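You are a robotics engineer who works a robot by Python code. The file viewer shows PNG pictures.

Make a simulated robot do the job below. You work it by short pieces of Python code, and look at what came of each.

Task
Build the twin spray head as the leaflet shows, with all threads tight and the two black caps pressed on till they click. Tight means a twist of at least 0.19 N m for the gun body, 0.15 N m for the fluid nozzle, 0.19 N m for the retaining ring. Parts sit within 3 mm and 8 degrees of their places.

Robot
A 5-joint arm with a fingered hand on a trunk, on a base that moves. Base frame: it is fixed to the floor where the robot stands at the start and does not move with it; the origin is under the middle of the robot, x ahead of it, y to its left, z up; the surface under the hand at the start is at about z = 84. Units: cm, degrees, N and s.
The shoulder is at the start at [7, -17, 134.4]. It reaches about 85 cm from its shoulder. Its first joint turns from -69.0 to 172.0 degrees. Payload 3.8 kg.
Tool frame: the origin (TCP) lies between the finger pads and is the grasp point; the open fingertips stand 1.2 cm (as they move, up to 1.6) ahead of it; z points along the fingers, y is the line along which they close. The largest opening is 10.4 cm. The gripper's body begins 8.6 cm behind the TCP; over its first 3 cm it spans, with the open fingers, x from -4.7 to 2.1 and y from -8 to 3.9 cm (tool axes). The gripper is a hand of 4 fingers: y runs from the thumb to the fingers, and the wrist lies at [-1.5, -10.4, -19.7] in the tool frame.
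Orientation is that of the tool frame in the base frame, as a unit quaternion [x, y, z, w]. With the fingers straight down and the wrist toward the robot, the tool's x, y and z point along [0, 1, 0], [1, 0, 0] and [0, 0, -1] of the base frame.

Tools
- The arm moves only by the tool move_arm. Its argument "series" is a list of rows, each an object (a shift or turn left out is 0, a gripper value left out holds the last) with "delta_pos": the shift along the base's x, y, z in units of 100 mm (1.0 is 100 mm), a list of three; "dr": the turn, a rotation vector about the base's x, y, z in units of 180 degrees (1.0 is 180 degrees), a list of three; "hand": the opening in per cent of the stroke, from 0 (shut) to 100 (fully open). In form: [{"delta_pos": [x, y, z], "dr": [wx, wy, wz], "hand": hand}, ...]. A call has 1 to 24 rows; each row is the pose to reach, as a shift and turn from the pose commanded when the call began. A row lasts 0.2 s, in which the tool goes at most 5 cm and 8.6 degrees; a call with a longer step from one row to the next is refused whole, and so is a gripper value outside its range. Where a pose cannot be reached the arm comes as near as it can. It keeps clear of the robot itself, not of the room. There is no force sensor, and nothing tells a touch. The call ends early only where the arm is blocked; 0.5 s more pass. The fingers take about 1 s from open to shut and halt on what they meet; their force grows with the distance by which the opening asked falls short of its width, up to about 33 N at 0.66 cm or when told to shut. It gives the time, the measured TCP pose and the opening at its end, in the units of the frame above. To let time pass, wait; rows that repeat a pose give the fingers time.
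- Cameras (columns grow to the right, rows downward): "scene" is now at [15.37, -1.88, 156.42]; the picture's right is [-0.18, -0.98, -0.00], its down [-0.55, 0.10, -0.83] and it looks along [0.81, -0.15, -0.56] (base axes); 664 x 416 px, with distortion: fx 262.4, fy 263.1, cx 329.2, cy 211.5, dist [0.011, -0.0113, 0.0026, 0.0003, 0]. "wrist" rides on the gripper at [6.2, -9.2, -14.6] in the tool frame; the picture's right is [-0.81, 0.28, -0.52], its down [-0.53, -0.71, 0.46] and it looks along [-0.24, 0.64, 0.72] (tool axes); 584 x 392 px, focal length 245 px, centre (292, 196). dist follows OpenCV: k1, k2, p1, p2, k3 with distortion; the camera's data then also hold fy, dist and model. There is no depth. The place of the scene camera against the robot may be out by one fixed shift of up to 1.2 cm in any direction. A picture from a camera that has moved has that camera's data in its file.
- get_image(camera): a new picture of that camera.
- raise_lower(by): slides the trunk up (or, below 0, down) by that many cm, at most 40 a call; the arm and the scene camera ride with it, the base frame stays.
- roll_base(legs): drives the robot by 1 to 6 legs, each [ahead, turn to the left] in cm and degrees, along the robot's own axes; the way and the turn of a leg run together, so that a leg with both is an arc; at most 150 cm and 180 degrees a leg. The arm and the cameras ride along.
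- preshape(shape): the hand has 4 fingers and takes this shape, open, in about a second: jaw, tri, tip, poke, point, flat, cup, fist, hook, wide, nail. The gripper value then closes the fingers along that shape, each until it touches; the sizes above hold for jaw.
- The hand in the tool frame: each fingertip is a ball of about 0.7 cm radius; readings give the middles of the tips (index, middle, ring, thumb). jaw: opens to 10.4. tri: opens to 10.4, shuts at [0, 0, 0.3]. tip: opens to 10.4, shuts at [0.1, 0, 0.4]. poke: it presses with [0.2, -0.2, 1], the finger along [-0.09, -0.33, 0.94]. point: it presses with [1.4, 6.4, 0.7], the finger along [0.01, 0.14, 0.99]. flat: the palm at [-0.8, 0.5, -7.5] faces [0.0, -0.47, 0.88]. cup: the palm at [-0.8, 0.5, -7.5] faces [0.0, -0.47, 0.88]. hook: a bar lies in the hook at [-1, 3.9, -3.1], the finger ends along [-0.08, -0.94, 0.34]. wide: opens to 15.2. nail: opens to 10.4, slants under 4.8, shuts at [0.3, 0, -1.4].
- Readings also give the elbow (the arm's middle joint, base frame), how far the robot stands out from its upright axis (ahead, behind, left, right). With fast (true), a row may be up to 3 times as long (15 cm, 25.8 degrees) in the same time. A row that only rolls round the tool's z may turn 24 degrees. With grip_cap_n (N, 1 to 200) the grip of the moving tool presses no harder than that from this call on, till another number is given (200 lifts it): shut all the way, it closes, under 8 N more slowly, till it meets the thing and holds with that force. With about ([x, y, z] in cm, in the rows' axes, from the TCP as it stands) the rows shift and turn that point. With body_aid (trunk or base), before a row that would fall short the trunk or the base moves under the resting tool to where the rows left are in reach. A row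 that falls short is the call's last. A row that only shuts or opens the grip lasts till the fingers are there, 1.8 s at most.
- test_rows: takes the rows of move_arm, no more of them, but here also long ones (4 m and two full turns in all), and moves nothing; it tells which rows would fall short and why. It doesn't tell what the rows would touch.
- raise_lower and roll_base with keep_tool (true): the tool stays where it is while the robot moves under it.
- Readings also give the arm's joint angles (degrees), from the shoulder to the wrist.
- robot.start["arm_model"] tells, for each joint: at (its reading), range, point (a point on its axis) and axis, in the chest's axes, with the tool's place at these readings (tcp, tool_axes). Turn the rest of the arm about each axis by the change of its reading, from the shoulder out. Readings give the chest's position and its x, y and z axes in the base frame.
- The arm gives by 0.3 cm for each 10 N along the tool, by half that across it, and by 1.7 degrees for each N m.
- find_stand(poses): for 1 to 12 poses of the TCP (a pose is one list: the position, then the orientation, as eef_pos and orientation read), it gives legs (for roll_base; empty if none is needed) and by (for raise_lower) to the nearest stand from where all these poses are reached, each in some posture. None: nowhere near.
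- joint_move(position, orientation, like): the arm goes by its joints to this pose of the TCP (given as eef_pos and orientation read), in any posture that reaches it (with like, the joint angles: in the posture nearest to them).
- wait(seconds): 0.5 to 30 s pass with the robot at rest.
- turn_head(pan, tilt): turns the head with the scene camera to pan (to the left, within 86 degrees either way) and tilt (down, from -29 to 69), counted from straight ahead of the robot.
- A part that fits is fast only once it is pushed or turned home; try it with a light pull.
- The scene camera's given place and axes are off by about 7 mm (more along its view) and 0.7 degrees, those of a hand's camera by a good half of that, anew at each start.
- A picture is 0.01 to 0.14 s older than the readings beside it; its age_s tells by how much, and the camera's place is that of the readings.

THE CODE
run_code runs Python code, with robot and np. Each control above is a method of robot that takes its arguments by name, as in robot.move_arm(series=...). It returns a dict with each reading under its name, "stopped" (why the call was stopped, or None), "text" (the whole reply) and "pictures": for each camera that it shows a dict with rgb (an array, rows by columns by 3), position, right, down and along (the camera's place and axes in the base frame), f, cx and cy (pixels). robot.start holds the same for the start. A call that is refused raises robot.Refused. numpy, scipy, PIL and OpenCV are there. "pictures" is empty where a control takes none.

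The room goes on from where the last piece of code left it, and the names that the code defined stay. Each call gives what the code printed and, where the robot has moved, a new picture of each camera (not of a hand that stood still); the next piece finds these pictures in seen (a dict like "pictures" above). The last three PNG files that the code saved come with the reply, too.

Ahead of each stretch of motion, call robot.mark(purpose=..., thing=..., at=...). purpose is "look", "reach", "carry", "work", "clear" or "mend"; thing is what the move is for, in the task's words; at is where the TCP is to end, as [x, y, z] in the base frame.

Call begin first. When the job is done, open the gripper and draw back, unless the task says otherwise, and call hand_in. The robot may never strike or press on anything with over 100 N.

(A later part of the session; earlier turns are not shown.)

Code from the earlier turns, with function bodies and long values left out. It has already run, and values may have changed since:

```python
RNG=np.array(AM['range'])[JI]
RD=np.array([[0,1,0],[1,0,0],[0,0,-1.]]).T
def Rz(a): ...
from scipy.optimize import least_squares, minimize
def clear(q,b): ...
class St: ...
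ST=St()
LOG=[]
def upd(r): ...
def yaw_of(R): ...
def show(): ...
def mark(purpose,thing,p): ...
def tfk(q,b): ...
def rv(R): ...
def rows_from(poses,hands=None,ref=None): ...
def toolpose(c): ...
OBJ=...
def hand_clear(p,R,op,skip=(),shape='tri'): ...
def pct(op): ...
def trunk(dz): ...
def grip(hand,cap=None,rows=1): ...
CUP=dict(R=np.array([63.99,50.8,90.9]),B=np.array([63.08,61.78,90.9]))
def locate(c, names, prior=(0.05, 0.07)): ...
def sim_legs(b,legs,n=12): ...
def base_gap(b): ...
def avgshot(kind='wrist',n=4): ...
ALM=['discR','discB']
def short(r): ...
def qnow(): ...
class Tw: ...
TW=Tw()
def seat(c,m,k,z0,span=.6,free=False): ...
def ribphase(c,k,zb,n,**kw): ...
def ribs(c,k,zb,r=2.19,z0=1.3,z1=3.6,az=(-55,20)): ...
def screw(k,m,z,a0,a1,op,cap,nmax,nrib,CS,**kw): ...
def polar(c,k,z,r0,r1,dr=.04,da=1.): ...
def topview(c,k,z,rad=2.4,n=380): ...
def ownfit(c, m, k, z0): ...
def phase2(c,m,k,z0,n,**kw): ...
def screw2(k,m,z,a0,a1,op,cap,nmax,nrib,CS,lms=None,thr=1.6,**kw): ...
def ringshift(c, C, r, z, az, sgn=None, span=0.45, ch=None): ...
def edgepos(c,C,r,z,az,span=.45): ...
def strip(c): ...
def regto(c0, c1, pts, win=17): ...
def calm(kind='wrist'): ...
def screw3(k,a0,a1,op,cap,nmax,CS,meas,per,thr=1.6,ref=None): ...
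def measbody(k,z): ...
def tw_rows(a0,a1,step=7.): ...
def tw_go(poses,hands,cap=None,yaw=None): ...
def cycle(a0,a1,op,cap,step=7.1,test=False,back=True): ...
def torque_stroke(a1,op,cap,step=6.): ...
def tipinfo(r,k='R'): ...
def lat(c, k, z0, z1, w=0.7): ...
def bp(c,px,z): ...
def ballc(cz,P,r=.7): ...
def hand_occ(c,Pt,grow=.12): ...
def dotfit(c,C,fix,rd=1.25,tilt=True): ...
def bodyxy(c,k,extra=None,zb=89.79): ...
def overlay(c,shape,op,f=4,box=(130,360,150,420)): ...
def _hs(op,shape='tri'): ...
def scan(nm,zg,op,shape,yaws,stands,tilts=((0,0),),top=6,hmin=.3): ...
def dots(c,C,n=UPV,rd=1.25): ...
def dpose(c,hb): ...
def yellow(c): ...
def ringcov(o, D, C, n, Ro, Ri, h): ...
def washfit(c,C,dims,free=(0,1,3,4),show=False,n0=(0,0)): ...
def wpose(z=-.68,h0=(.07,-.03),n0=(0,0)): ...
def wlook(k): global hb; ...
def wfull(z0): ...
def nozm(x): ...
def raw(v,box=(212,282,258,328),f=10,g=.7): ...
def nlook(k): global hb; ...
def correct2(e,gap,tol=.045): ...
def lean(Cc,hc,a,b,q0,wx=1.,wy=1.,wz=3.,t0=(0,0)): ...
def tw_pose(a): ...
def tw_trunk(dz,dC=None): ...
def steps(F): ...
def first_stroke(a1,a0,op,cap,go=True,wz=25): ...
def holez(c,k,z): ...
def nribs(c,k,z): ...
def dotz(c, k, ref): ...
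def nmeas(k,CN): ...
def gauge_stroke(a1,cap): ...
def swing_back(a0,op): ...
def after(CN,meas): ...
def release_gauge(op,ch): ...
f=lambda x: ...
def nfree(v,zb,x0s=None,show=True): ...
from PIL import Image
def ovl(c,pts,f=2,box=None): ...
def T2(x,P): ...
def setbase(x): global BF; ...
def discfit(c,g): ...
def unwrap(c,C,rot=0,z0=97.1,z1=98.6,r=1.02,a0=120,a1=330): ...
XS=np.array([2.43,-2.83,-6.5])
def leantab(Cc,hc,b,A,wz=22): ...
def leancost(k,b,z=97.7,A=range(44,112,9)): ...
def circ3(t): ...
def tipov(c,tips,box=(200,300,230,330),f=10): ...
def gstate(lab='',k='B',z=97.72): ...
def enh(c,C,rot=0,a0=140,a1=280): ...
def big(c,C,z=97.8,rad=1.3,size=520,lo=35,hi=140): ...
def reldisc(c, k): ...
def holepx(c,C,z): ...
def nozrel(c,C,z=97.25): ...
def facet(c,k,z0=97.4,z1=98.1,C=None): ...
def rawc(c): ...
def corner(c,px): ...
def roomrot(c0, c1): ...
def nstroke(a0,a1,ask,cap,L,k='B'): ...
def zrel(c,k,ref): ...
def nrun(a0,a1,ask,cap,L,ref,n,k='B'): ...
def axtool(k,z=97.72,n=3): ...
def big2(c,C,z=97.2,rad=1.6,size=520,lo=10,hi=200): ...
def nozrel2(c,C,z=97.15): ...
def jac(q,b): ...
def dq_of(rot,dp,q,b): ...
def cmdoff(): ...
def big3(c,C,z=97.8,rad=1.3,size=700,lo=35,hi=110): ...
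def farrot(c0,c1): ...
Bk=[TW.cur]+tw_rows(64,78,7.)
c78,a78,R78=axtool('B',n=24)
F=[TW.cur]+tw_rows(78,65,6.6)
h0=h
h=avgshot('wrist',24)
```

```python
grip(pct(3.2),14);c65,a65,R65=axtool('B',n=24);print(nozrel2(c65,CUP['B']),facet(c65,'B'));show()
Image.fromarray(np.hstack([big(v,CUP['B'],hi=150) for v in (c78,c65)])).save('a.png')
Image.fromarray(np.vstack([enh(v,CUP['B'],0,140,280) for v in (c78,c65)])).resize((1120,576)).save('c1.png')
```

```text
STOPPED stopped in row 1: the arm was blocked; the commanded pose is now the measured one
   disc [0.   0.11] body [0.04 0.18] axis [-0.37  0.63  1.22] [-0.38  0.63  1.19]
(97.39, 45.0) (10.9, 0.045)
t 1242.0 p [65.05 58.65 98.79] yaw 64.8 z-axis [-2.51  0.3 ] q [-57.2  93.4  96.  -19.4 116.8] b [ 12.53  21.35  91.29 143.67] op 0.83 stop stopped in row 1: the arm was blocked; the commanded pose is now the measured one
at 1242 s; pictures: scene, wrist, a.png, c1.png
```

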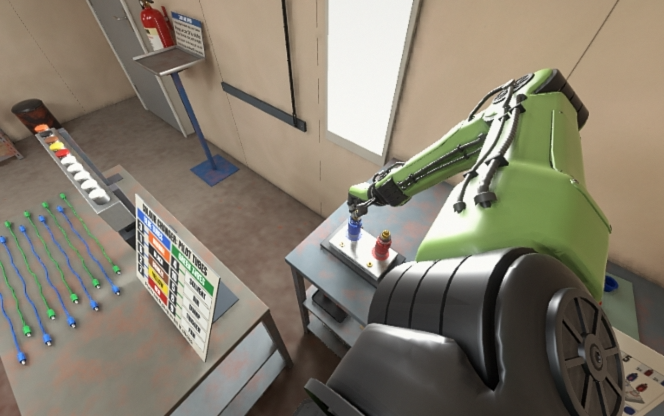

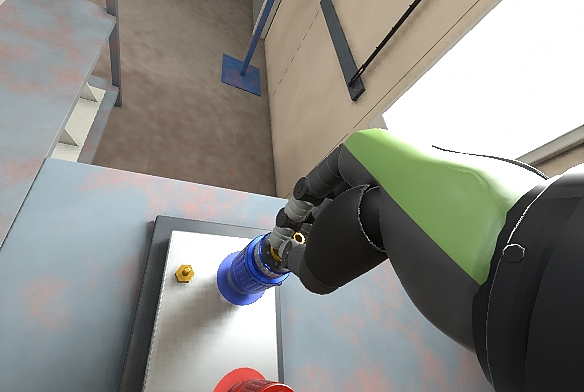

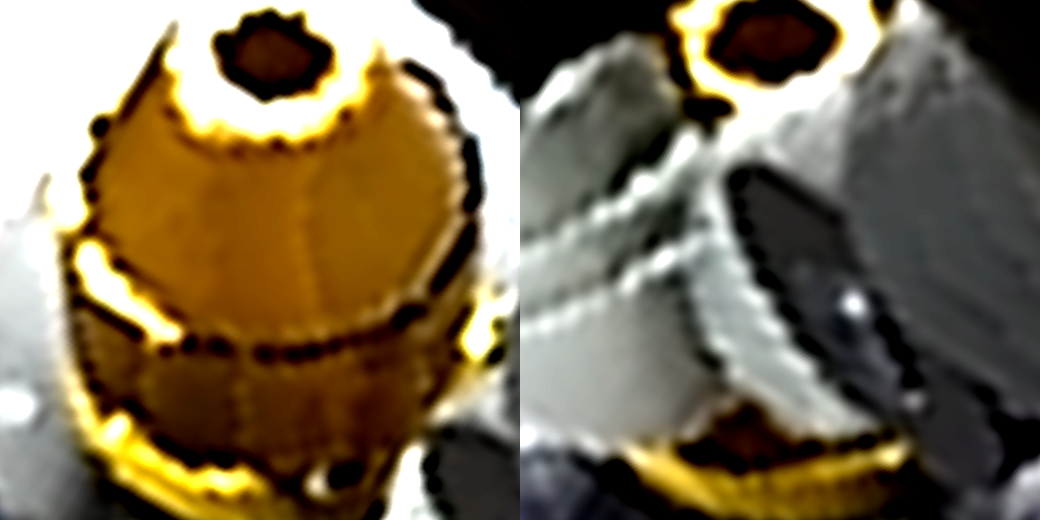

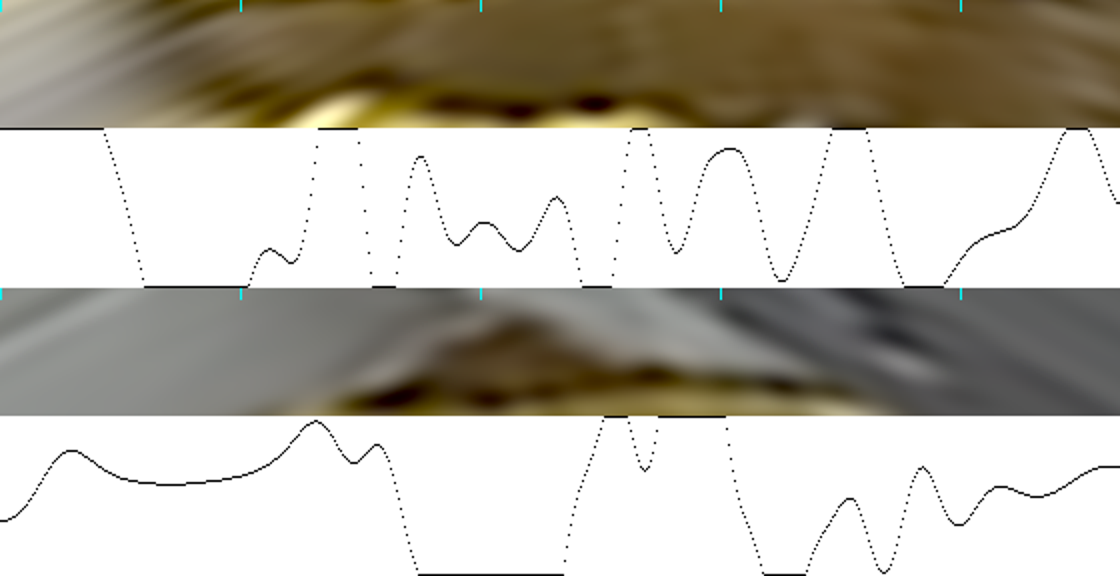

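```python
print(ST.tips[[0,1,3]].ravel().tolist(),ST.r['chest axes'])
mark('mend','fluid nozzle',ST.p)
grip(pct(4.0),None,2);show();print(ST.tips[[0,1,3]].ravel().tolist(),ST.r['chest axes'])
c65,a65,R65=axtool('B',n=24);print(nozrel2(c65,CUP['B']),facet(c65,'B'))
Image.fromarray(np.hstack([big(v,CUP['B'],hi=150) for v in (c78,c65)])).save('a.png')
Image.fromarray(np.vstack([enh(v,CUP['B'],0,140,280) for v in (c78,c65)])).resize((1120,576)).save('c1.png')
```

```text
[0.77, 0.09, 0.14, -1.14, 1.72, 0.71, -0.13, -0.26, -0.09] [[0.3572, 0.934, 0.0052], [-0.934, 0.3572, -0.0039], [-0.0055, -0.0035, 1.0]]
t 1243.7 p [65.51 59.04 98.36] yaw 64.9 z-axis [-2.85  0.41] q [-56.4  92.3  95.6 -18.8 115.6] b [ 12.96  22.04  91.32 143.7 ] op 4.23 stop None
[0.89, 2.83, 0.43, -0.84, 2.79, 0.38, 0.03, -2.87, 0.28] [[0.3568, 0.9342, 0.0004], [-0.9342, 0.3568, -0.0003], [-0.0004, -0.0003, 1.0]]
   disc [0.13 0.29] body [0.07 0.01] axis [-0.07  0.17  0.62] [-0.07  0.15  0.58]
(97.12, 13.3) (17.6, 0.039)
at 1244 s; pictures: scene, wrist, a.png, c1.png
```

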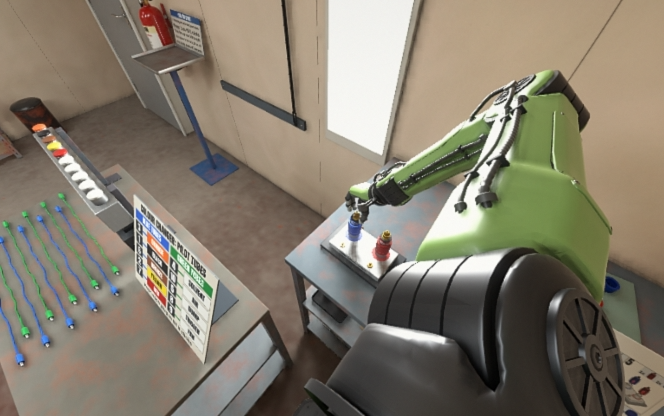

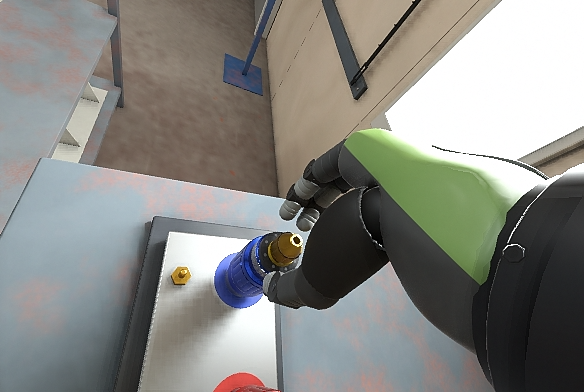

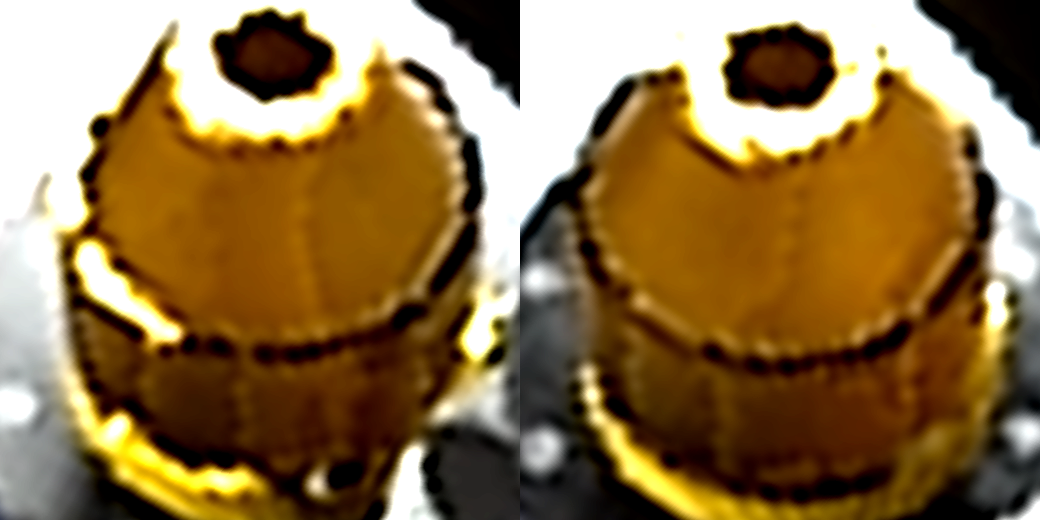

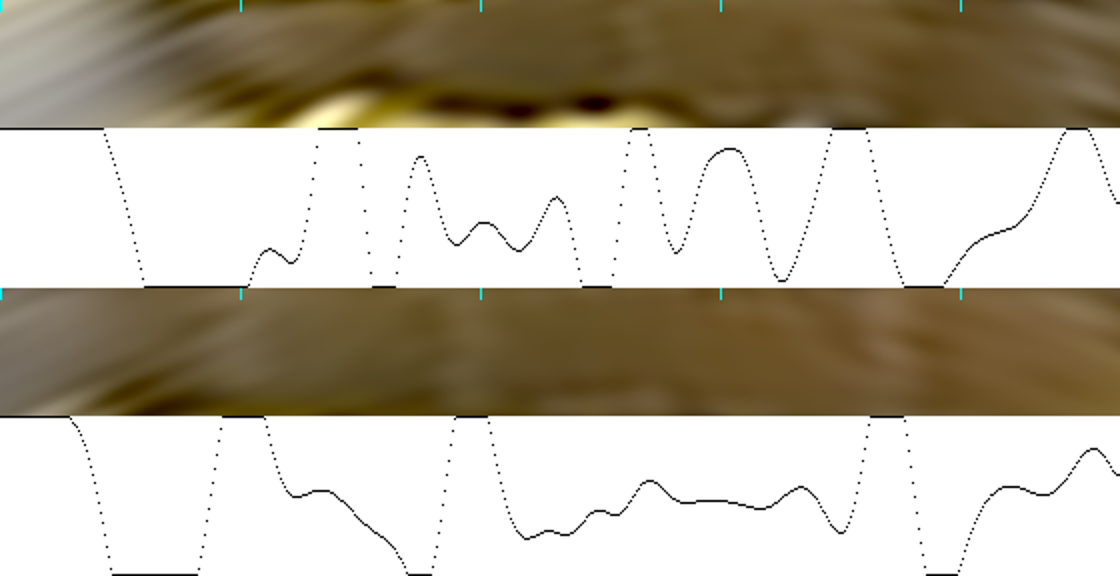

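```python
c=avgshot('wrist',6);locate(c,ALM);pt,Rt=toolpose(c)
ST.b=TW.b.copy();print(TW.b,LOG[-1]['chest position']);qq=qnow();pf,Rf=tfk(qq,TW.b);print(pf,pt,'old C',TW.C,TW.hc,'new off',pf-pt)
def linstroke(Cc,hc,b,a0,a1,q0,q1,wl=1.):
    S=np.linspace(0,1,9)
    def f(x):
        r=[]
        for s in S:
            p,R=tfk(x[:5]+(x[5:]-x[:5])*s,b);d=p+R@hc-Cc;e=np.degrees(rv((Rz(yaw_of(R))@RD).T@R));r+=[*(d[:2]/.04),d[2]/.08,e[0]/2.5*wl,e[1]/5*wl]
        r+=[(yaw_of(tfk(x[:5],b)[1])-a0)*3,(yaw_of(tfk(x[5:],b)[1])-a1)*3];return np.array(r)
    lo,hi=np.r_[RNG[:,0],RNG[:,0]]+1.5,np.r_[RNG[:,1],RNG[:,1]]-1.5
    o=least_squares(f,np.clip(np.r_[q0,q1],lo+.1,hi-.1),bounds=(lo,hi));T=o.fun[:-2].reshape(-1,5)*[.04,.04,.08,2.5/wl,5/wl];return o.x[:5],o.x[5:],T
for a0,a1 in ((104,60),(104,68),(96,56),(90,50)):
    qa,qb,T=linstroke(TW.C,TW.hc,TW.b,a0,a1,tw_pose(a0)[1],tw_pose(a1)[1]);print(a0,a1,qa.round(1),qb.round(1),'max dev',abs(T).max(0).round(2),'lean y',T[::2,4].round(1))
```

```text
[ 13.    21.96  91.36 143.62] [20.33, 15.5, 143.7]
[65.51 58.95 98.38] [65.41 58.85 98.31] old C [65.66 58.8  97.89] [ 0.   -0.12  0.4 ] new off [0.1  0.1  0.07]
104 60 [-49.2  83.9  85.2   9.5  71.6] [-55.1  90.3  97.4 -23.9 117.3] max dev [0.04 0.05 0.22 4.3  4.63] lean y [-4.6 -2.  -0.2  1.4  3. ]
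104 68 [-50.   84.9  86.4   7.2  71.8] [-54.4  89.9  96.3 -20.2 108.7] max dev [0.02 0.03 0.16 3.11 5.81] lean y [-5.8 -3.9 -2.4 -1.1  0.1]
96 56 [-49.7  84.4  85.9   6.4  80.5] [-56.3  91.5  97.4 -24.3 123.2] max dev [0.03 0.04 0.2  3.62 5.12] lean y [-0.8  1.2  2.6  3.8  5.1]
90 50 [-50.   84.7  86.3   4.5  87.2] [-57.8  93.   97.8 -26.1 131.4] max dev [0.02 0.05 0.21 3.01 7.59] lean y [2.2 3.9 5.1 6.2 7.6]
at 1244 s; pictures: none, as the robot has not moved
```

```python
def linstroke(Cc,hc,b,a0,a1,q0,q1,wl=1.,wz=.05):
    S=np.linspace(0,1,9)
    def f(x):
        r=[]
        for s in S:
            p,R=tfk(x[:5]+(x[5:]-x[:5])*s,b);d=p+R@hc-Cc;e=np.degrees(rv((Rz(yaw_of(R))@RD).T@R));r+=[*(d[:2]/.04),d[2]/wz,e[0]/2.5*wl,e[1]/5*wl]
        r+=[(yaw_of(tfk(x[:5],b)[1])-a0)*3,(yaw_of(tfk(x[5:],b)[1])-a1)*3];return np.array(r)
    lo,hi=np.r_[RNG[:,0],RNG[:,0]]+1.5,np.r_[RNG[:,1],RNG[:,1]]-1.5
    o=least_squares(f,np.clip(np.r_[q0,q1],lo+.1,hi-.1),bounds=(lo,hi));T=o.fun[:-2].reshape(-1,5)*[.04,.04,wz,2.5/wl,5/wl];return o.x[:5],o.x[5:],T
TW.cur=(pf,Rf);TW.yaw=yaw_of(Rf);TW.q=qq;TW.hc=np.array([.08,-.1,.4]);TW.C=np.r_[CUP['B'][:2]+(pf-pt)[:2],97.8+(pf-pt)[2]]
qa,qb,T=linstroke(TW.C,TW.hc,TW.b,104,60,tw_pose(104)[1],tw_pose(60)[1]);print(T[::2].round(2))
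def qline(q0,q1,n): return [tfk(q0+(q1-q0)*s,TW.b) for s in np.linspace(0,1,n+1)[1:]]
F=[tfk(qb+(qa-qb)*s,TW.b) for s in np.linspace(.25,1,6)];F+=[F[-1]];print(steps([TW.cur]+F),np.linalg.norm(F[0][0]-TW.cur[0]))
mark('reach','fluid nozzle',F[-1][0])
assert steps([TW.cur]+F)<8.55;assert tw_go(F,[pct(3.6)]*3+[pct(3.0)]*4,None,104)
cS,aS,RS=axtool('B',97.8,n=24);print(nozrel2(cS,CUP['B']),facet(cS,'B'))
```

```text
[[  0.01   0.01   0.16   0.55 -11.89]
 [ -0.    -0.02  -0.01  -1.1   -9.1 ]
 [ -0.02  -0.02  -0.08  -2.73  -5.94]
 [ -0.01   0.    -0.05  -4.23  -2.38]
 [  0.04   0.02   0.1   -5.52   1.59]]
9.287963143604802 0.26906532782856996
Traceback (most recent call last):
  File "code303", line 15, in <module>
    assert steps([TW.cur]+F)<8.55;assert tw_go(F,[pct(3.6)]*3+[pct(3.0)]*4,None,104)
           ^^^^^^^^^^^^^^^^^^^^^^
AssertionError
at 1244 s; pictures: none, as the robot has not moved
```

```python
qa,qb,T=linstroke(TW.C-[0,0,.04],TW.hc,TW.b,102,60,tw_pose(102)[1],tw_pose(60)[1],wz=.09);print(T[::2].round(2))
F=qline(qq,qa,6);F+=[F[-1]];print(steps([TW.cur]+F),[np.round(p+R@TW.hc-TW.C,2).tolist() for p,R in F[:-1]])
assert steps([TW.cur]+F)<8.55;assert tw_go(F,[pct(3.8)]*4+[pct(3.0)]*3,None,102)
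cS,aS,RS=axtool('B',97.8,n=24);print(nozrel2(cS,CUP['B']),facet(cS,'B'))
```

```text
[[ 0.04  0.    0.22 -0.67 -8.94]
 [-0.01 -0.01  0.01 -1.6  -6.38]
 [-0.03 -0.01 -0.08 -2.62 -3.62]
 [-0.02  0.   -0.05 -3.68 -0.6 ]
 [ 0.05  0.    0.1  -4.71  2.72]]
6.56256345040158 [[-0.23, -0.24, 0.05], [-0.21, -0.27, 0.02], [-0.16, -0.27, 0.01], [-0.1, -0.23, 0.04], [-0.04, -0.14, 0.09], [0.04, 0.0, 0.18]]
   disc [0.12 0.14] body [0.13 0.19] axis [ 0.17 -0.16  0.55] [ 0.14 -0.12  0.59]
(97.27, 8.4) (11.2, 0.038)
at 1245 s; pictures: scene, wrist
```

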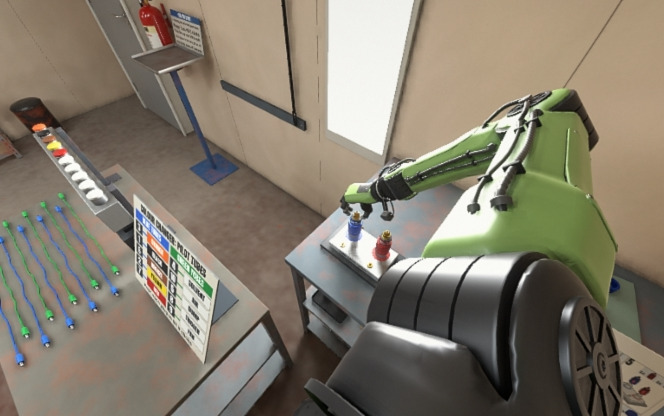

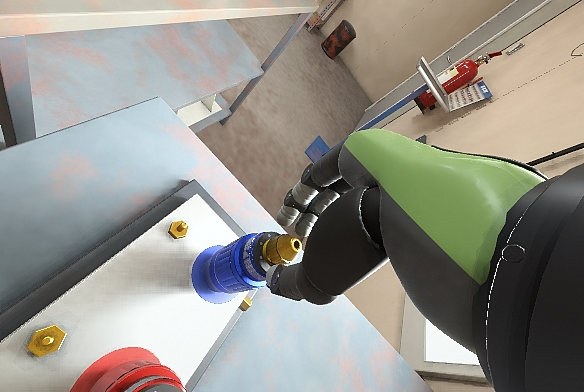

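```python
mark('work','fluid nozzle',tfk(qb,TW.b)[0])
F=qline(qa,qb,3);rows=rows_from(F,[0]*3,TW.cur)
print(robot.test_rows(series=rows)['text'].split('\n')[0])
grip(0,6,2);cc,R_,an=circ3(ST.tips[[0,1,3]]);print(cc,R_,an,ST.op)
if 1.45<R_<1.8:
    t0=ST.r['time_s'];upd(robot.move_arm(series=rows,fast=True,grip_cap_n=13));TW.cur=F[-1];TW.yaw=yaw_of(F[-1][1]);print(ST.r['time_s']-t0,ST.r['stopped'],short(ST.r))
    cT=gstate('brisk','B',97.8);h=avgshot('wrist',16);locate(h,ALM);print(facet(h,'B'),ST.p-TW.cur[0],(ST.q-qb).round(1))
    Image.fromarray(tipov(h,ST.tips)).save('a.png')
```

```text
every row is in reach
[-0.22 -0.24] 1.54 [ 47. 119. -82.] 1.18
1.099999999999909 None []
brisk op 0.98 tips [1.0, 0.76, 0.37, -0.96, 1.11, 0.39, -0.53, -1.64, 0.24] (array([-0.18, -0.18]), np.float64(1.51), array([  38.,  121., -104.]))
   axis [-0.04 -0.1   0.52] give read [-0.05 -0.17  0.39] cam [-0.19 -0.2   0.21] loc ['discB'] [-0.14 -0.07 -0.03 -0.04  0.07 -0.01]
(10.3, 0.029) [-0.16  0.12  0.04] [-0.2  0.4  0.2 -0.1  0.1]
at 1248 s; pictures: scene, wrist, a.png
```

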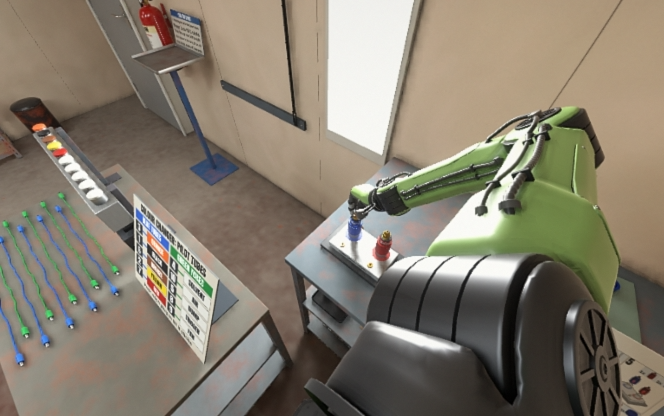

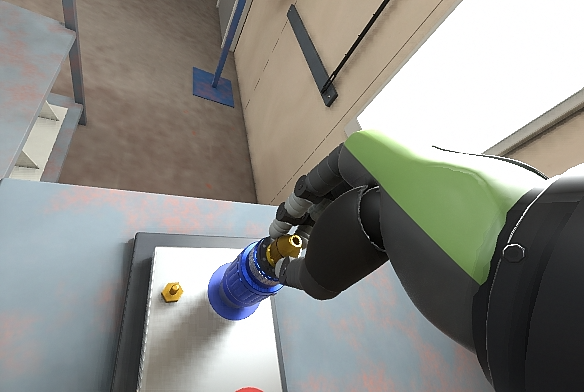

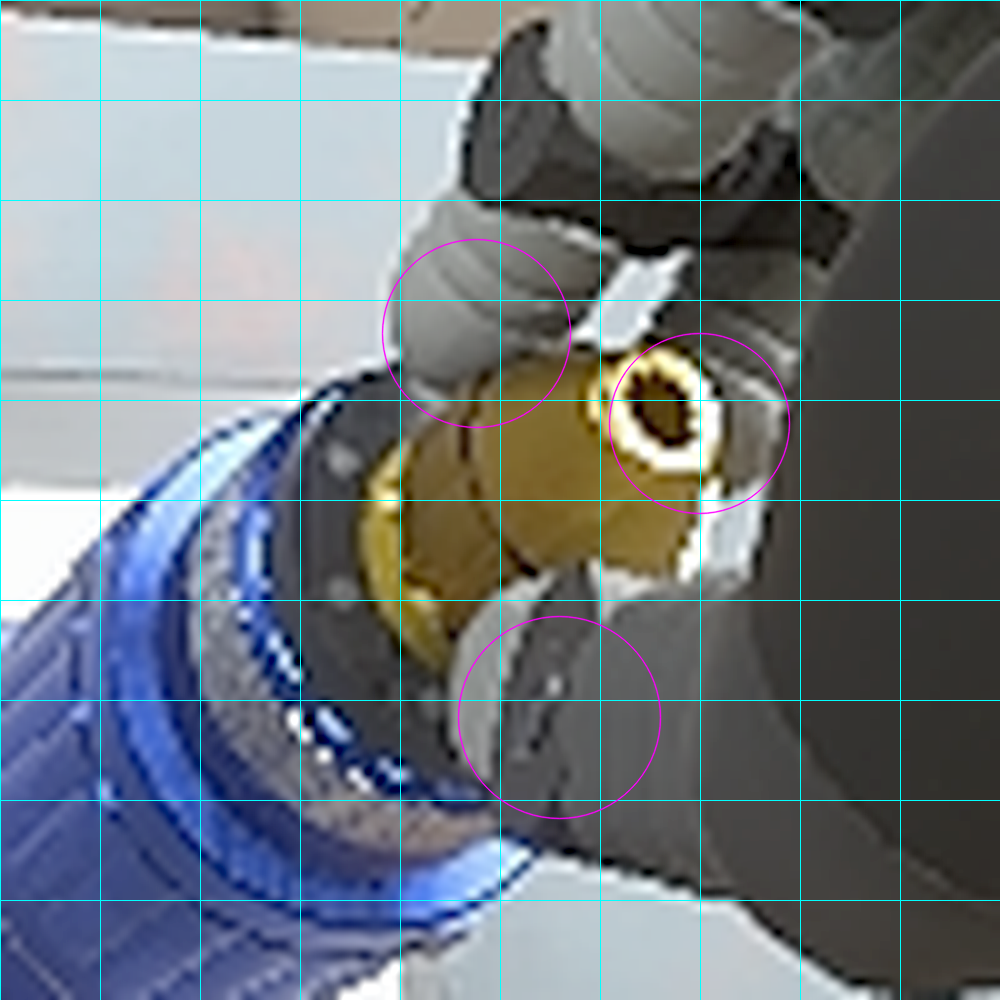

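```python
def relread(h,op=3.0):
    R0_,q0_,p0_=ST.R.copy(),ST.q.copy(),ST.p.copy();grip(pct(op));cO=avgshot('wrist',16);locate(cO,ALM)
    print('spring-back read',np.degrees(rv(R0_@ST.R.T)).round(2),'dq',(q0_-ST.q).round(1),'pic',roomrot(cO,h),'far',farrot(cO,h));return cO
cO=relread(h);print(facet(cO,'B'))
F=qline(qb,qa,6);assert tw_go(F,[pct(3.0)]*len(F),None,102)
cS2,aS,RS=axtool('B',97.8,n=24);print(nozrel2(cS2,CUP['B']),facet(cS2,'B'))
Image.fromarray(np.hstack([big(v,CUP['B'],hi=170) for v in (cS,cS2)])).save('a.png')
```

```text
spring-back read [ 0.11 -0.02  0.26] dq [ 0.1  0.   0.1  0.1 -0.1] pic (array([0.1 , 0.04, 0.23]), array([-0.11, -0.01,  0.03]), 0.2) far (array([0.09, 0.05, 0.25]), 80, 0.16)
(28.5, 0.018)
   disc [0.23 0.26] body [ 0.   -0.06] axis [ 0.11 -0.07  0.67] [ 0.05 -0.09  0.65]
(97.14, 13.3) (7.0, 0.057)
at 1251 s; pictures: scene, wrist, a.png
```

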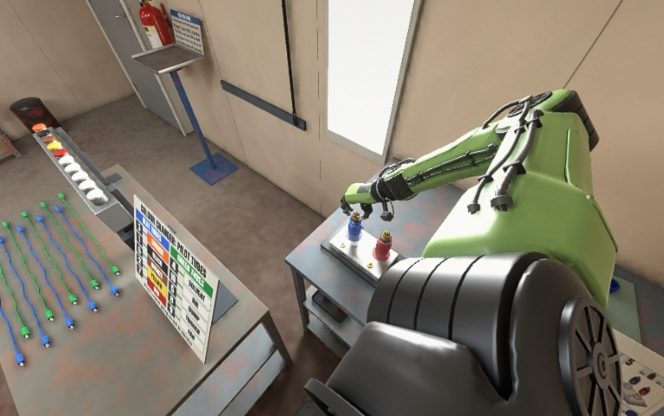

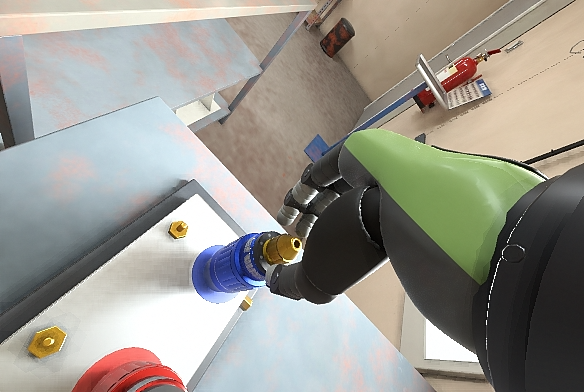

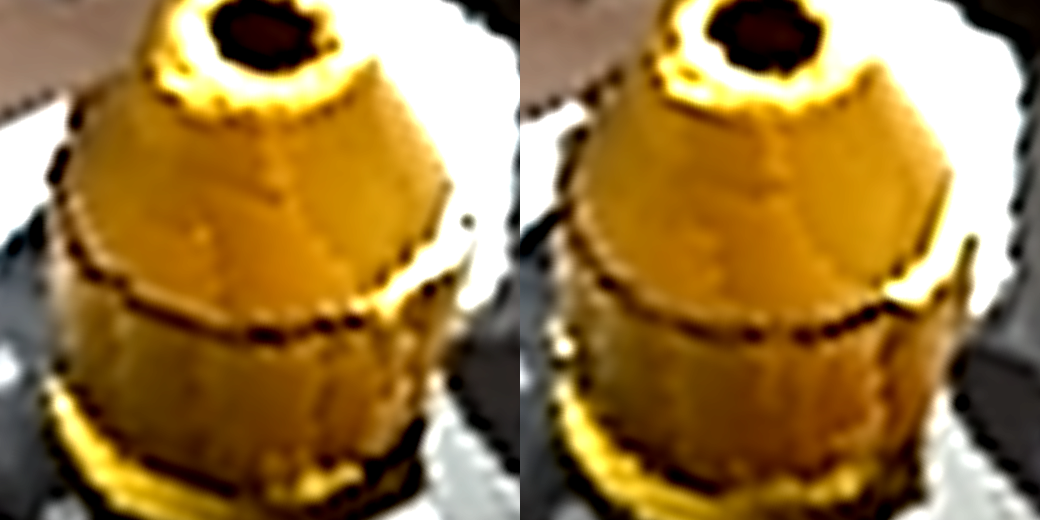

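```python
qc=qa+(qb-qa)*1.1;F=qline(qa,qc,3);rows=rows_from(F,[0]*3,TW.cur);print((F[-1][0]+F[-1][1]@TW.hc-TW.C).round(2),yaw_of(F[-1][1]))
print(robot.test_rows(series=rows)['text'].split('\n')[0])
grip(0,6,2);cc,R_,an=circ3(ST.tips[[0,1,3]]);print(cc,R_,an,ST.op)
if 1.45<R_<1.8:
    upd(robot.move_arm(series=rows,fast=True,grip_cap_n=17));TW.cur=F[-1];TW.yaw=yaw_of(F[-1][1]);print(ST.r['stopped'],short(ST.r),ST.tips[[0,1,3]].ravel().tolist(),circ3(ST.tips[[0,1,3]]))
    h=avgshot('wrist',8);tp=ST.tips.copy();locate(h,ALM)
    cO=relread(h,3.4);print(facet(cO,'B'),ST.r['stopped'],ST.op)
    Image.fromarray(tipov(h,tp)).save('a.png')
```

```text
[ 0.1  -0.    0.15] 55.95828692371803
every row is in reach
[ 0.15 -0.29] 1.63 [ 60. 129. -93.] 1.26
None [] [1.05, 0.78, 0.52, -0.84, 1.12, 0.39, -0.55, -1.54, 0.1] (array([-0.09, -0.14]), np.float64(1.47), array([  39.,  121., -108.]))
spring-back read [-0.11  0.11  0.32] dq [ 0.  -0.1  0.1  0.1 -0.1] pic (array([0.23, 0.11, 0.18]), array([-0.17,  0.19, -0.08]), 0.28) far (array([0.22, 0.13, 0.21]), 80, 0.27)
(20.3, 0.066) None 3.62
at 1255 s; pictures: scene, wrist, a.png
```

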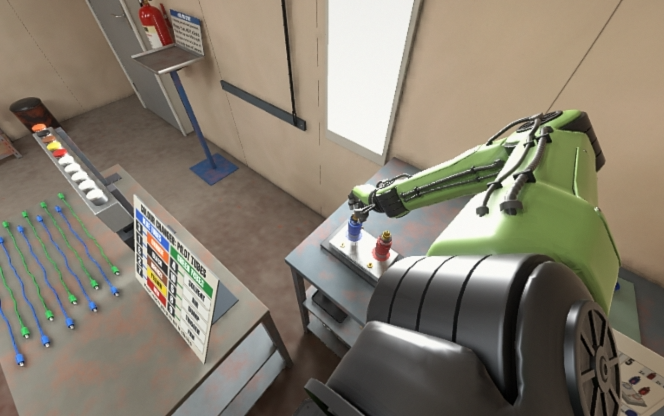

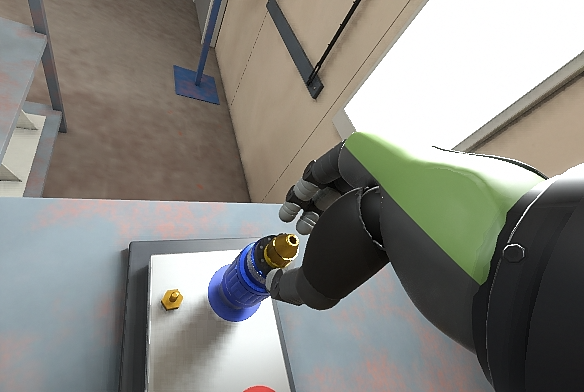

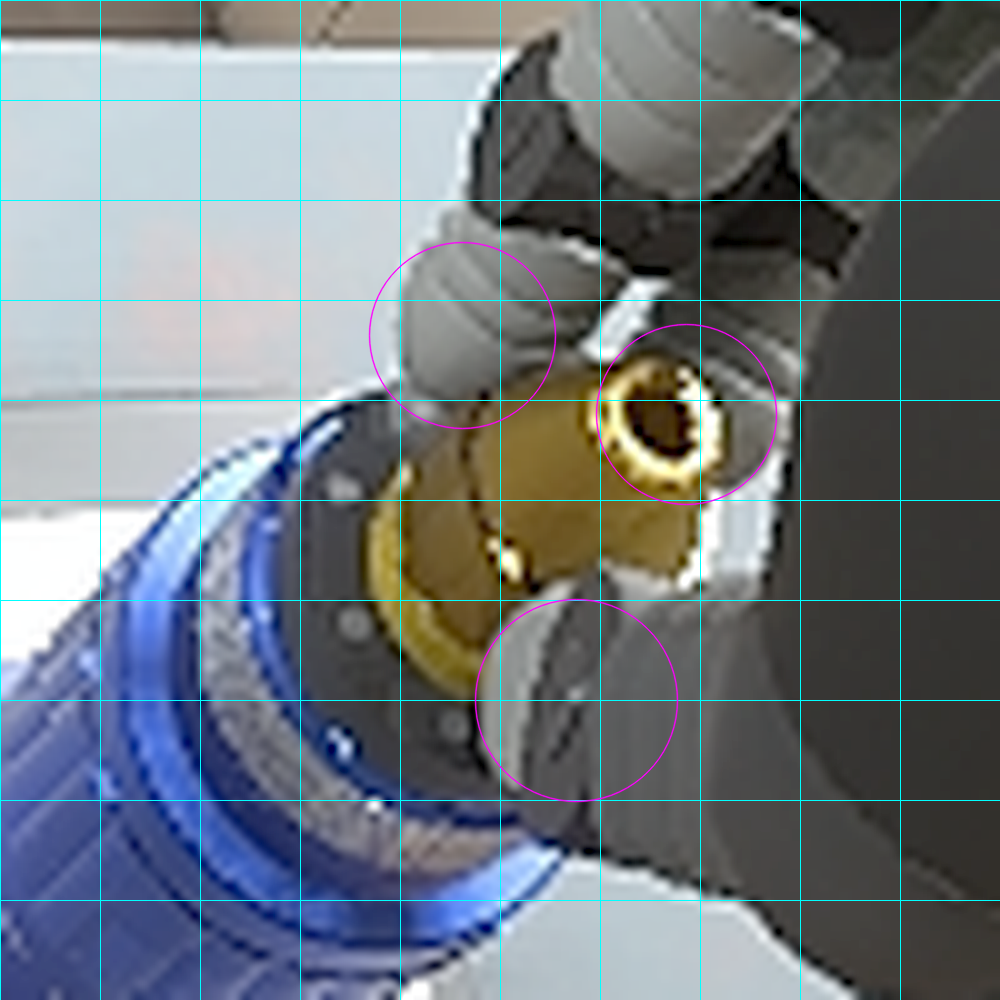

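```python
def brisk(k,cap,L,z=97.8):
    F=qline(qa,qc,3);rows=rows_from(F,[0]*3,TW.cur)
    grip(0,6,2);cc,R_,an=circ3(ST.tips[[0,1,3]]);print('touch',cc,R_,an);assert 1.42<R_<1.8
    upd(robot.move_arm(series=rows,fast=True,grip_cap_n=cap));TW.cur=F[-1];TW.yaw=yaw_of(F[-1][1]);print('end',ST.r['stopped'],short(ST.r),ST.tips[[0,1,3]].ravel().tolist(),circ3(ST.tips[[0,1,3]]))
    h=avgshot('wrist',8);locate(h,ALM);cO=relread(h,3.4);L.append(cO);print('facet at end',facet(cO,k),ST.r['stopped'],ST.op)
def toStart(k,L):
    F=qline(qc,qa,7);assert tw_go(F,[pct(3.4)]*len(F),None,102);c,a,_=axtool(k,97.8,n=24);L.append(c);print('facet at start',facet(c,k));return a
EB=[cO];SB=[cS,cS2]
a=toStart('B',SB)
if abs(a[0]-.1)<.15 and abs(a[1]+.1)<.15: brisk('B',17,EB)
Image.fromarray(np.vstack([np.hstack([big(v,CUP['B'],hi=170) for v in SB[-2:]]),np.hstack([big(v,CUP['B'],hi=150) for v in EB[-2:]])])).save('a.png')
```

```text
disc [0.18 0.17] body [0.17 0.13] axis [ 0.24 -0.07  0.54] [ 0.18 -0.03  0.58]
facet at start (3.1, 0.04)
touch [ 0.09 -0.22] 1.61 [ 63. 126. -94.]
end None [] [1.12, 1.01, 0.38, -1.07, 1.04, 0.27, -0.63, -1.34, 0.23] (array([0.01, 0.01]), np.float64(1.49), array([  42.,  136., -115.]))
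spring-back read [ 0.02  0.23 -0.09] dq [ 0.1 -0.4  0.2 -0.2 -0.3] pic (array([-0.17,  0.18,  0.31]), array([-0.1 , -0.02, -0.11]), 0.19) far (array([-0.19,  0.18,  0.32]), 80, 0.22)
facet at end (28.8, 0.028) None 3.54
at 1261 s; pictures: scene, wrist, a.png
```

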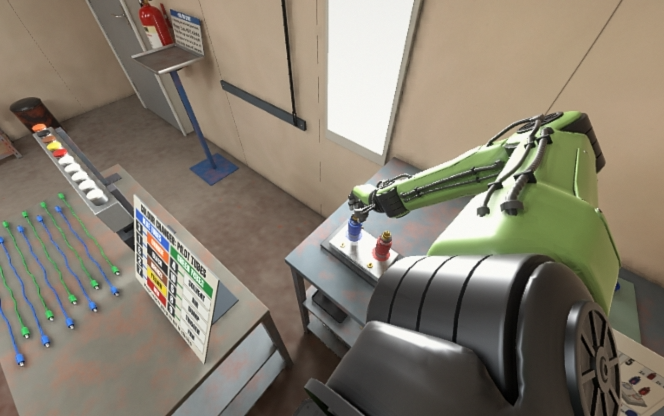

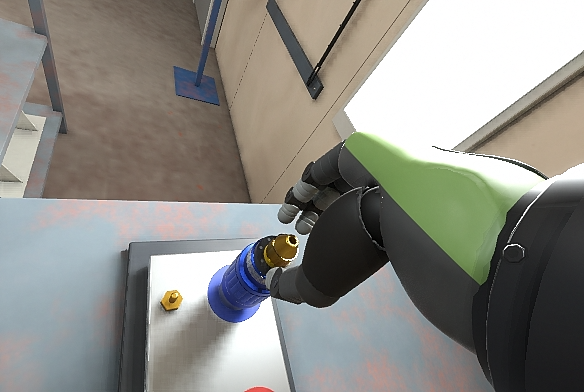

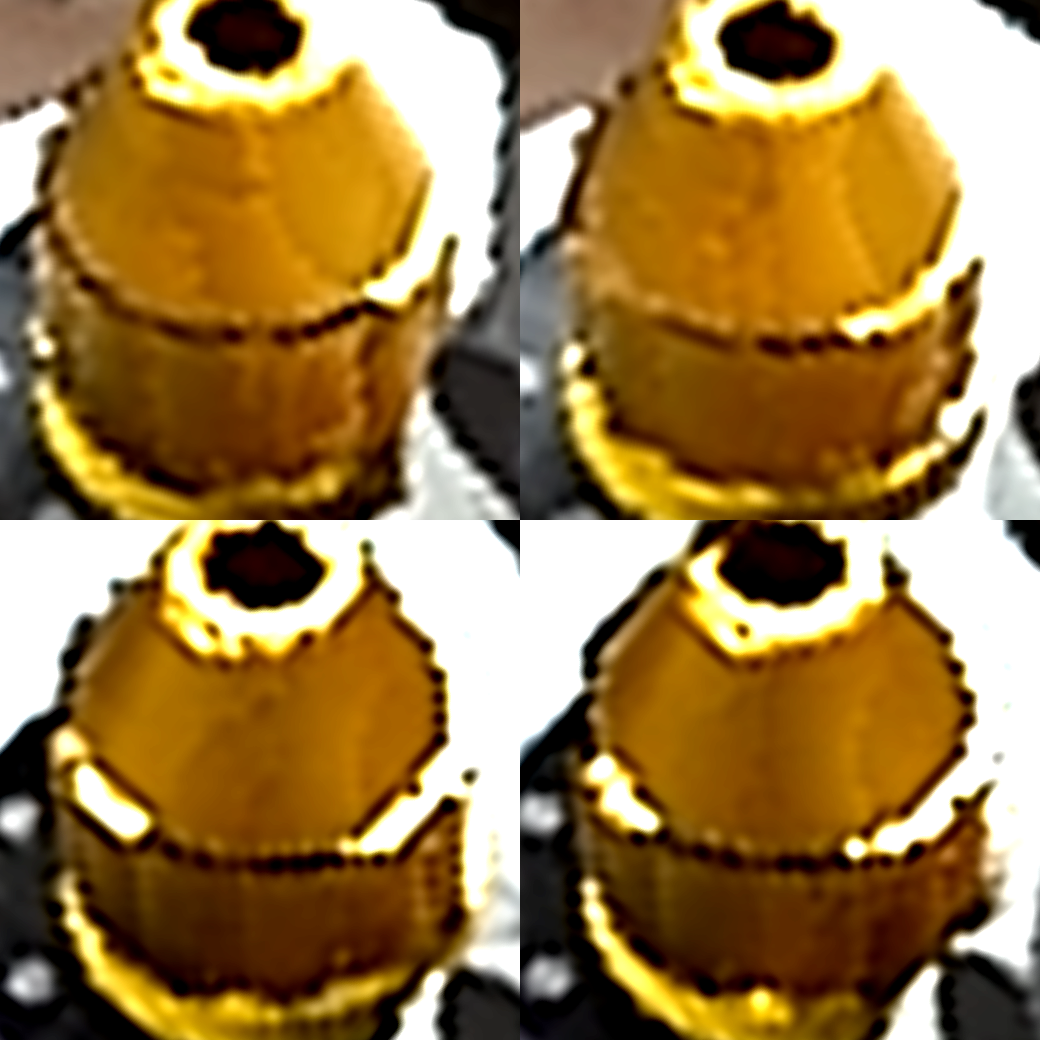

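```python
c=avgshot('wrist',6);w=rawc(c);print(discfit(w,CUP['B'][:2])[0],bodyxy(w,'B'))
for v in (11.2,10.9,10.6):
    bR=np.array([TW.b[0]+.25,v,91.36,TW.b[3]]);a_,b_,T=linstroke(np.r_[CUP['R'][:2]+.1,TW.C[2]-.08],TW.hc,bR,102,56,qa,qc,wz=.09);print(v,abs(T).max(0).round(2),T[::4,2].round(2),T[::4,4].round(1))
gR=np.r_[CUP['R'][:2],98.3];mark('reach','fluid nozzle',gR)
trunk(3.4)
print(hand_clear(ST.p,ST.R,3.6)) 
Bs=sim_legs(ST.b,[[-11,0]]);print(min(hand_clear(*tfk(qc,b),3.6)[0] for b in Bs),min(clear(qc,b).min() for b in Bs),min(base_gap(b) for b in Bs))
```

```text
[65.7  59.06] (array([0.2 , 0.14]), np.float64(1.18))
11.2 [0.03 0.01 0.22 4.72 8.79] [ 0.22 -0.08  0.09] [-8.8 -3.3  4.3]
10.9 [0.04 0.02 0.23 5.49 9.22] [ 0.23 -0.08  0.09] [-9.2 -3.1  4.7]
10.6 [0.05 0.02 0.24 6.18 9.65] [ 0.24 -0.08  0.1 ] [-9.7 -2.9  5.1]
(np.float64(1.4692227997231089), 'cupB')
1.1748705633200558 6.142811617169107 1.78780496060525
at 1262 s; pictures: scene, wrist
```

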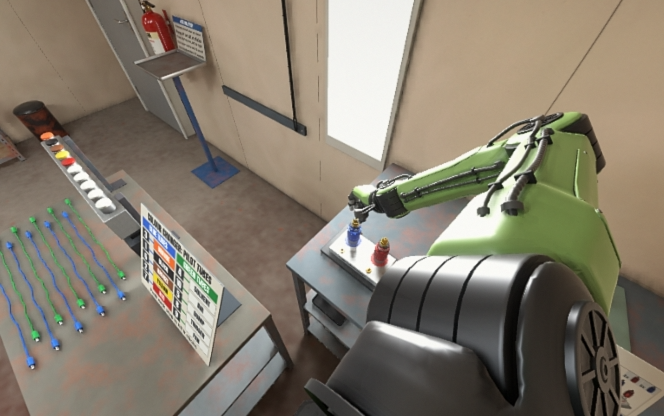

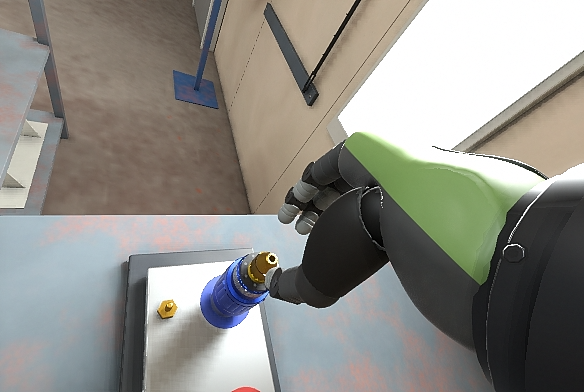

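```python
upd(robot.roll_base(legs=[[-10.8,0.]]));show()
c=avgshot('wrist',6);w=rawc(c);print(discfit(w,CUP['R'][:2]),discfit(w,CUP['B'][:2]),bodyxy(w,'R'));print(locate(c,ALM));pt,Rt=toolpose(c)
b_=ST.b.copy();qq=qnow();pf,Rf=tfk(qq,b_);print(pt,pf,qq-qc)
```

```text
t 1263.8 p [ 66.13  48.01 101.71] yaw 55.8 z-axis [-0.46  6.6 ] q [-48.7  81.5  99.1 -29.4 110.6] b [ 13.28  11.21  91.25 147.07] op 3.54 stop None
(array([65.41, 48.21]), np.float64(1.8265653357910576)) (array([65.71, 59.23]), np.float64(1.6281412724295197)) (array([-0.02,  0.1 ]), np.float64(0.94))
(['discR', 'discB'], array([-0.27, -0.12, -0.02, -0.05,  0.08, -0.04]), array([-0.17,  0.17,  0.16, -0.03]))
[ 66.03  47.76 101.79] [ 66.19  48.07 101.72] [ 0.39 -0.77 -0.08 -0.05 -0.88]
at 1264 s; pictures: scene, wrist
```

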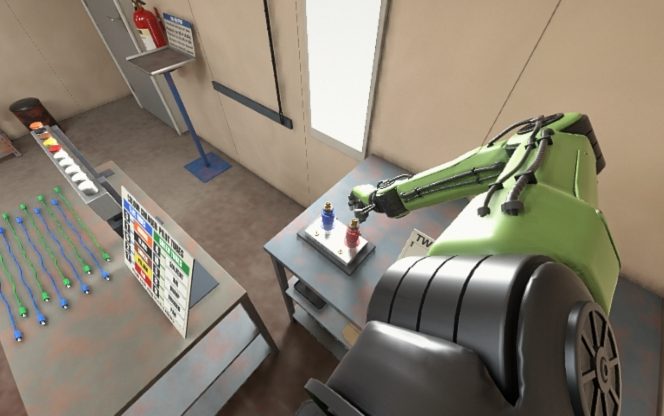

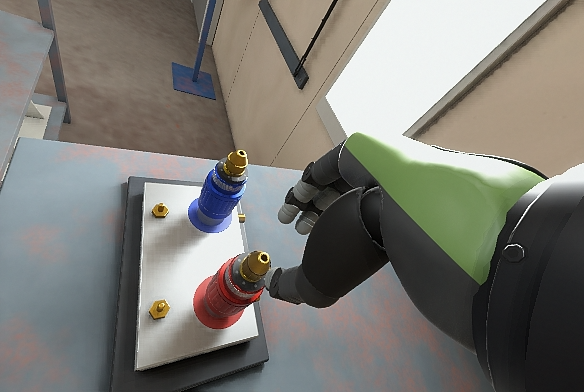

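```python
XS=XS+[.17,.2,0];setbase(XS);CUPN={k:CUP[k].copy() for k in 'RB'}
OBJ['cupR']=('cupNoz',*CUP['R'][:2],87.52);OBJ['cupB']=('cupNoz',*CUP['B'][:2],87.52)
print(locate(c,ALM)[1].round(2));pt,Rt=toolpose(c)
TW.b=np.array([13.26,11.18,91.3,147.02]);TW.cur=tfk(qc,TW.b);off=TW.cur[0]-pt;print(off)
TW.C=np.r_[CUP['R'][:2]+off[:2],97.8+off[2]+3.4];TW.hc=np.array([.04,-.1,.4])
qold=qc.copy();qa,qc,T=linstroke(TW.C-[0,0,.06],TW.hc,TW.b,102,56,qa,qc,wz=.09);print(T[::2].round(2))
F=qline(qold,qa,7);assert steps([TW.cur]+F)<8.5;assert tw_go(F,[pct(4.0)]*7,None,102)
c=avgshot('wrist',4);locate(c,ALM);pt,Rt=toolpose(c);a=Rt.T@(np.r_[CUP['R'][:2],97.8+3.4]-pt);print(a)
if np.hypot(a[0],a[1])<.45:
    tw_trunk(-3.45);c,a,_=axtool('R',97.8,n=24);SR=[c];ER=[];print(nozrel2(c,CUP['R']),facet(c,'R'))
```

```text
[-0.06 -0.03 -0.01 -0.02  0.05 -0.03]
[-0.07  0.26  0.02]
[[ 0.03 -0.    0.23 -1.48 -9.34]
 [-0.   -0.02  0.02 -2.71 -6.25]
 [-0.03 -0.01 -0.08 -3.91 -2.84]
 [-0.02  0.01 -0.05 -4.98  0.91]
 [ 0.04 -0.    0.1  -5.84  5.02]]
[ 0.1  -0.15  0.49]
   disc [-0.14 -0.01] body [-0.12  0.04] axis [ 0.12 -0.07  0.68] [ 0.09 -0.05  0.67]
(97.17, 43.7) (9.8, 0.035)
at 1267 s; pictures: scene, wrist
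```

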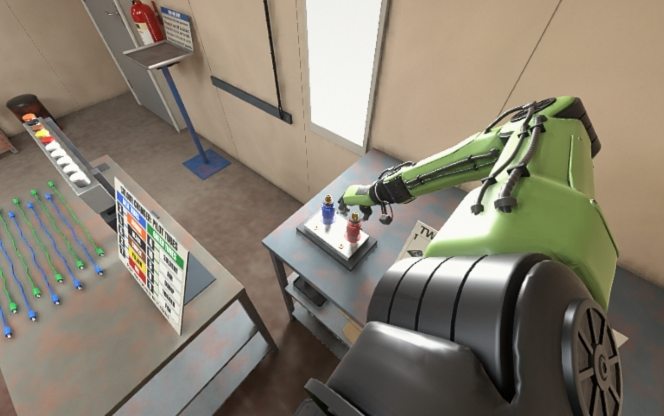

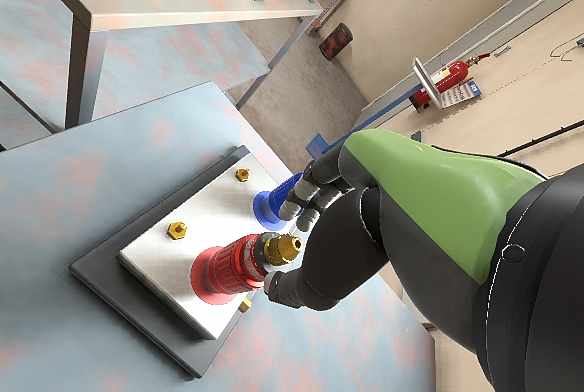

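```python
mark('work','fluid nozzle',tfk(qc,TW.b)[0])
brisk('R',17,ER)
Image.fromarray(np.hstack([big(v,CUP['R'],hi=170) for v in (SR[0],ER[0])])).save('a.png')
Image.fromarray(np.vstack([enh(v,CUP['R'],0,150,290) for v in (SR[0],ER[0])])).resize((1120,576)).save('c1.png')
```

```text
touch [ 0.06 -0.21] 1.54 [ 55. 124. -89.]
end None [] [1.0, 0.69, 0.47, -1.07, 1.23, 0.46, -0.83, -1.39, 0.1] (array([-0.29, -0.02]), np.float64(1.47), array([  29.,  122., -111.]))
spring-back read [-0.43  0.23  0.59] dq [-0.5  0.6  0.   0.7  0.5] pic (array([-0.22,  0.08,  0.92]), array([-0.22, -0.07,  0.01]), 0.2) far (array([-0.23,  0.1 ,  0.94]), 80, 0.3)
facet at end (12.7, 0.025) None 3.56
at 1271 s; pictures: scene, wrist, a.png, c1.png
```

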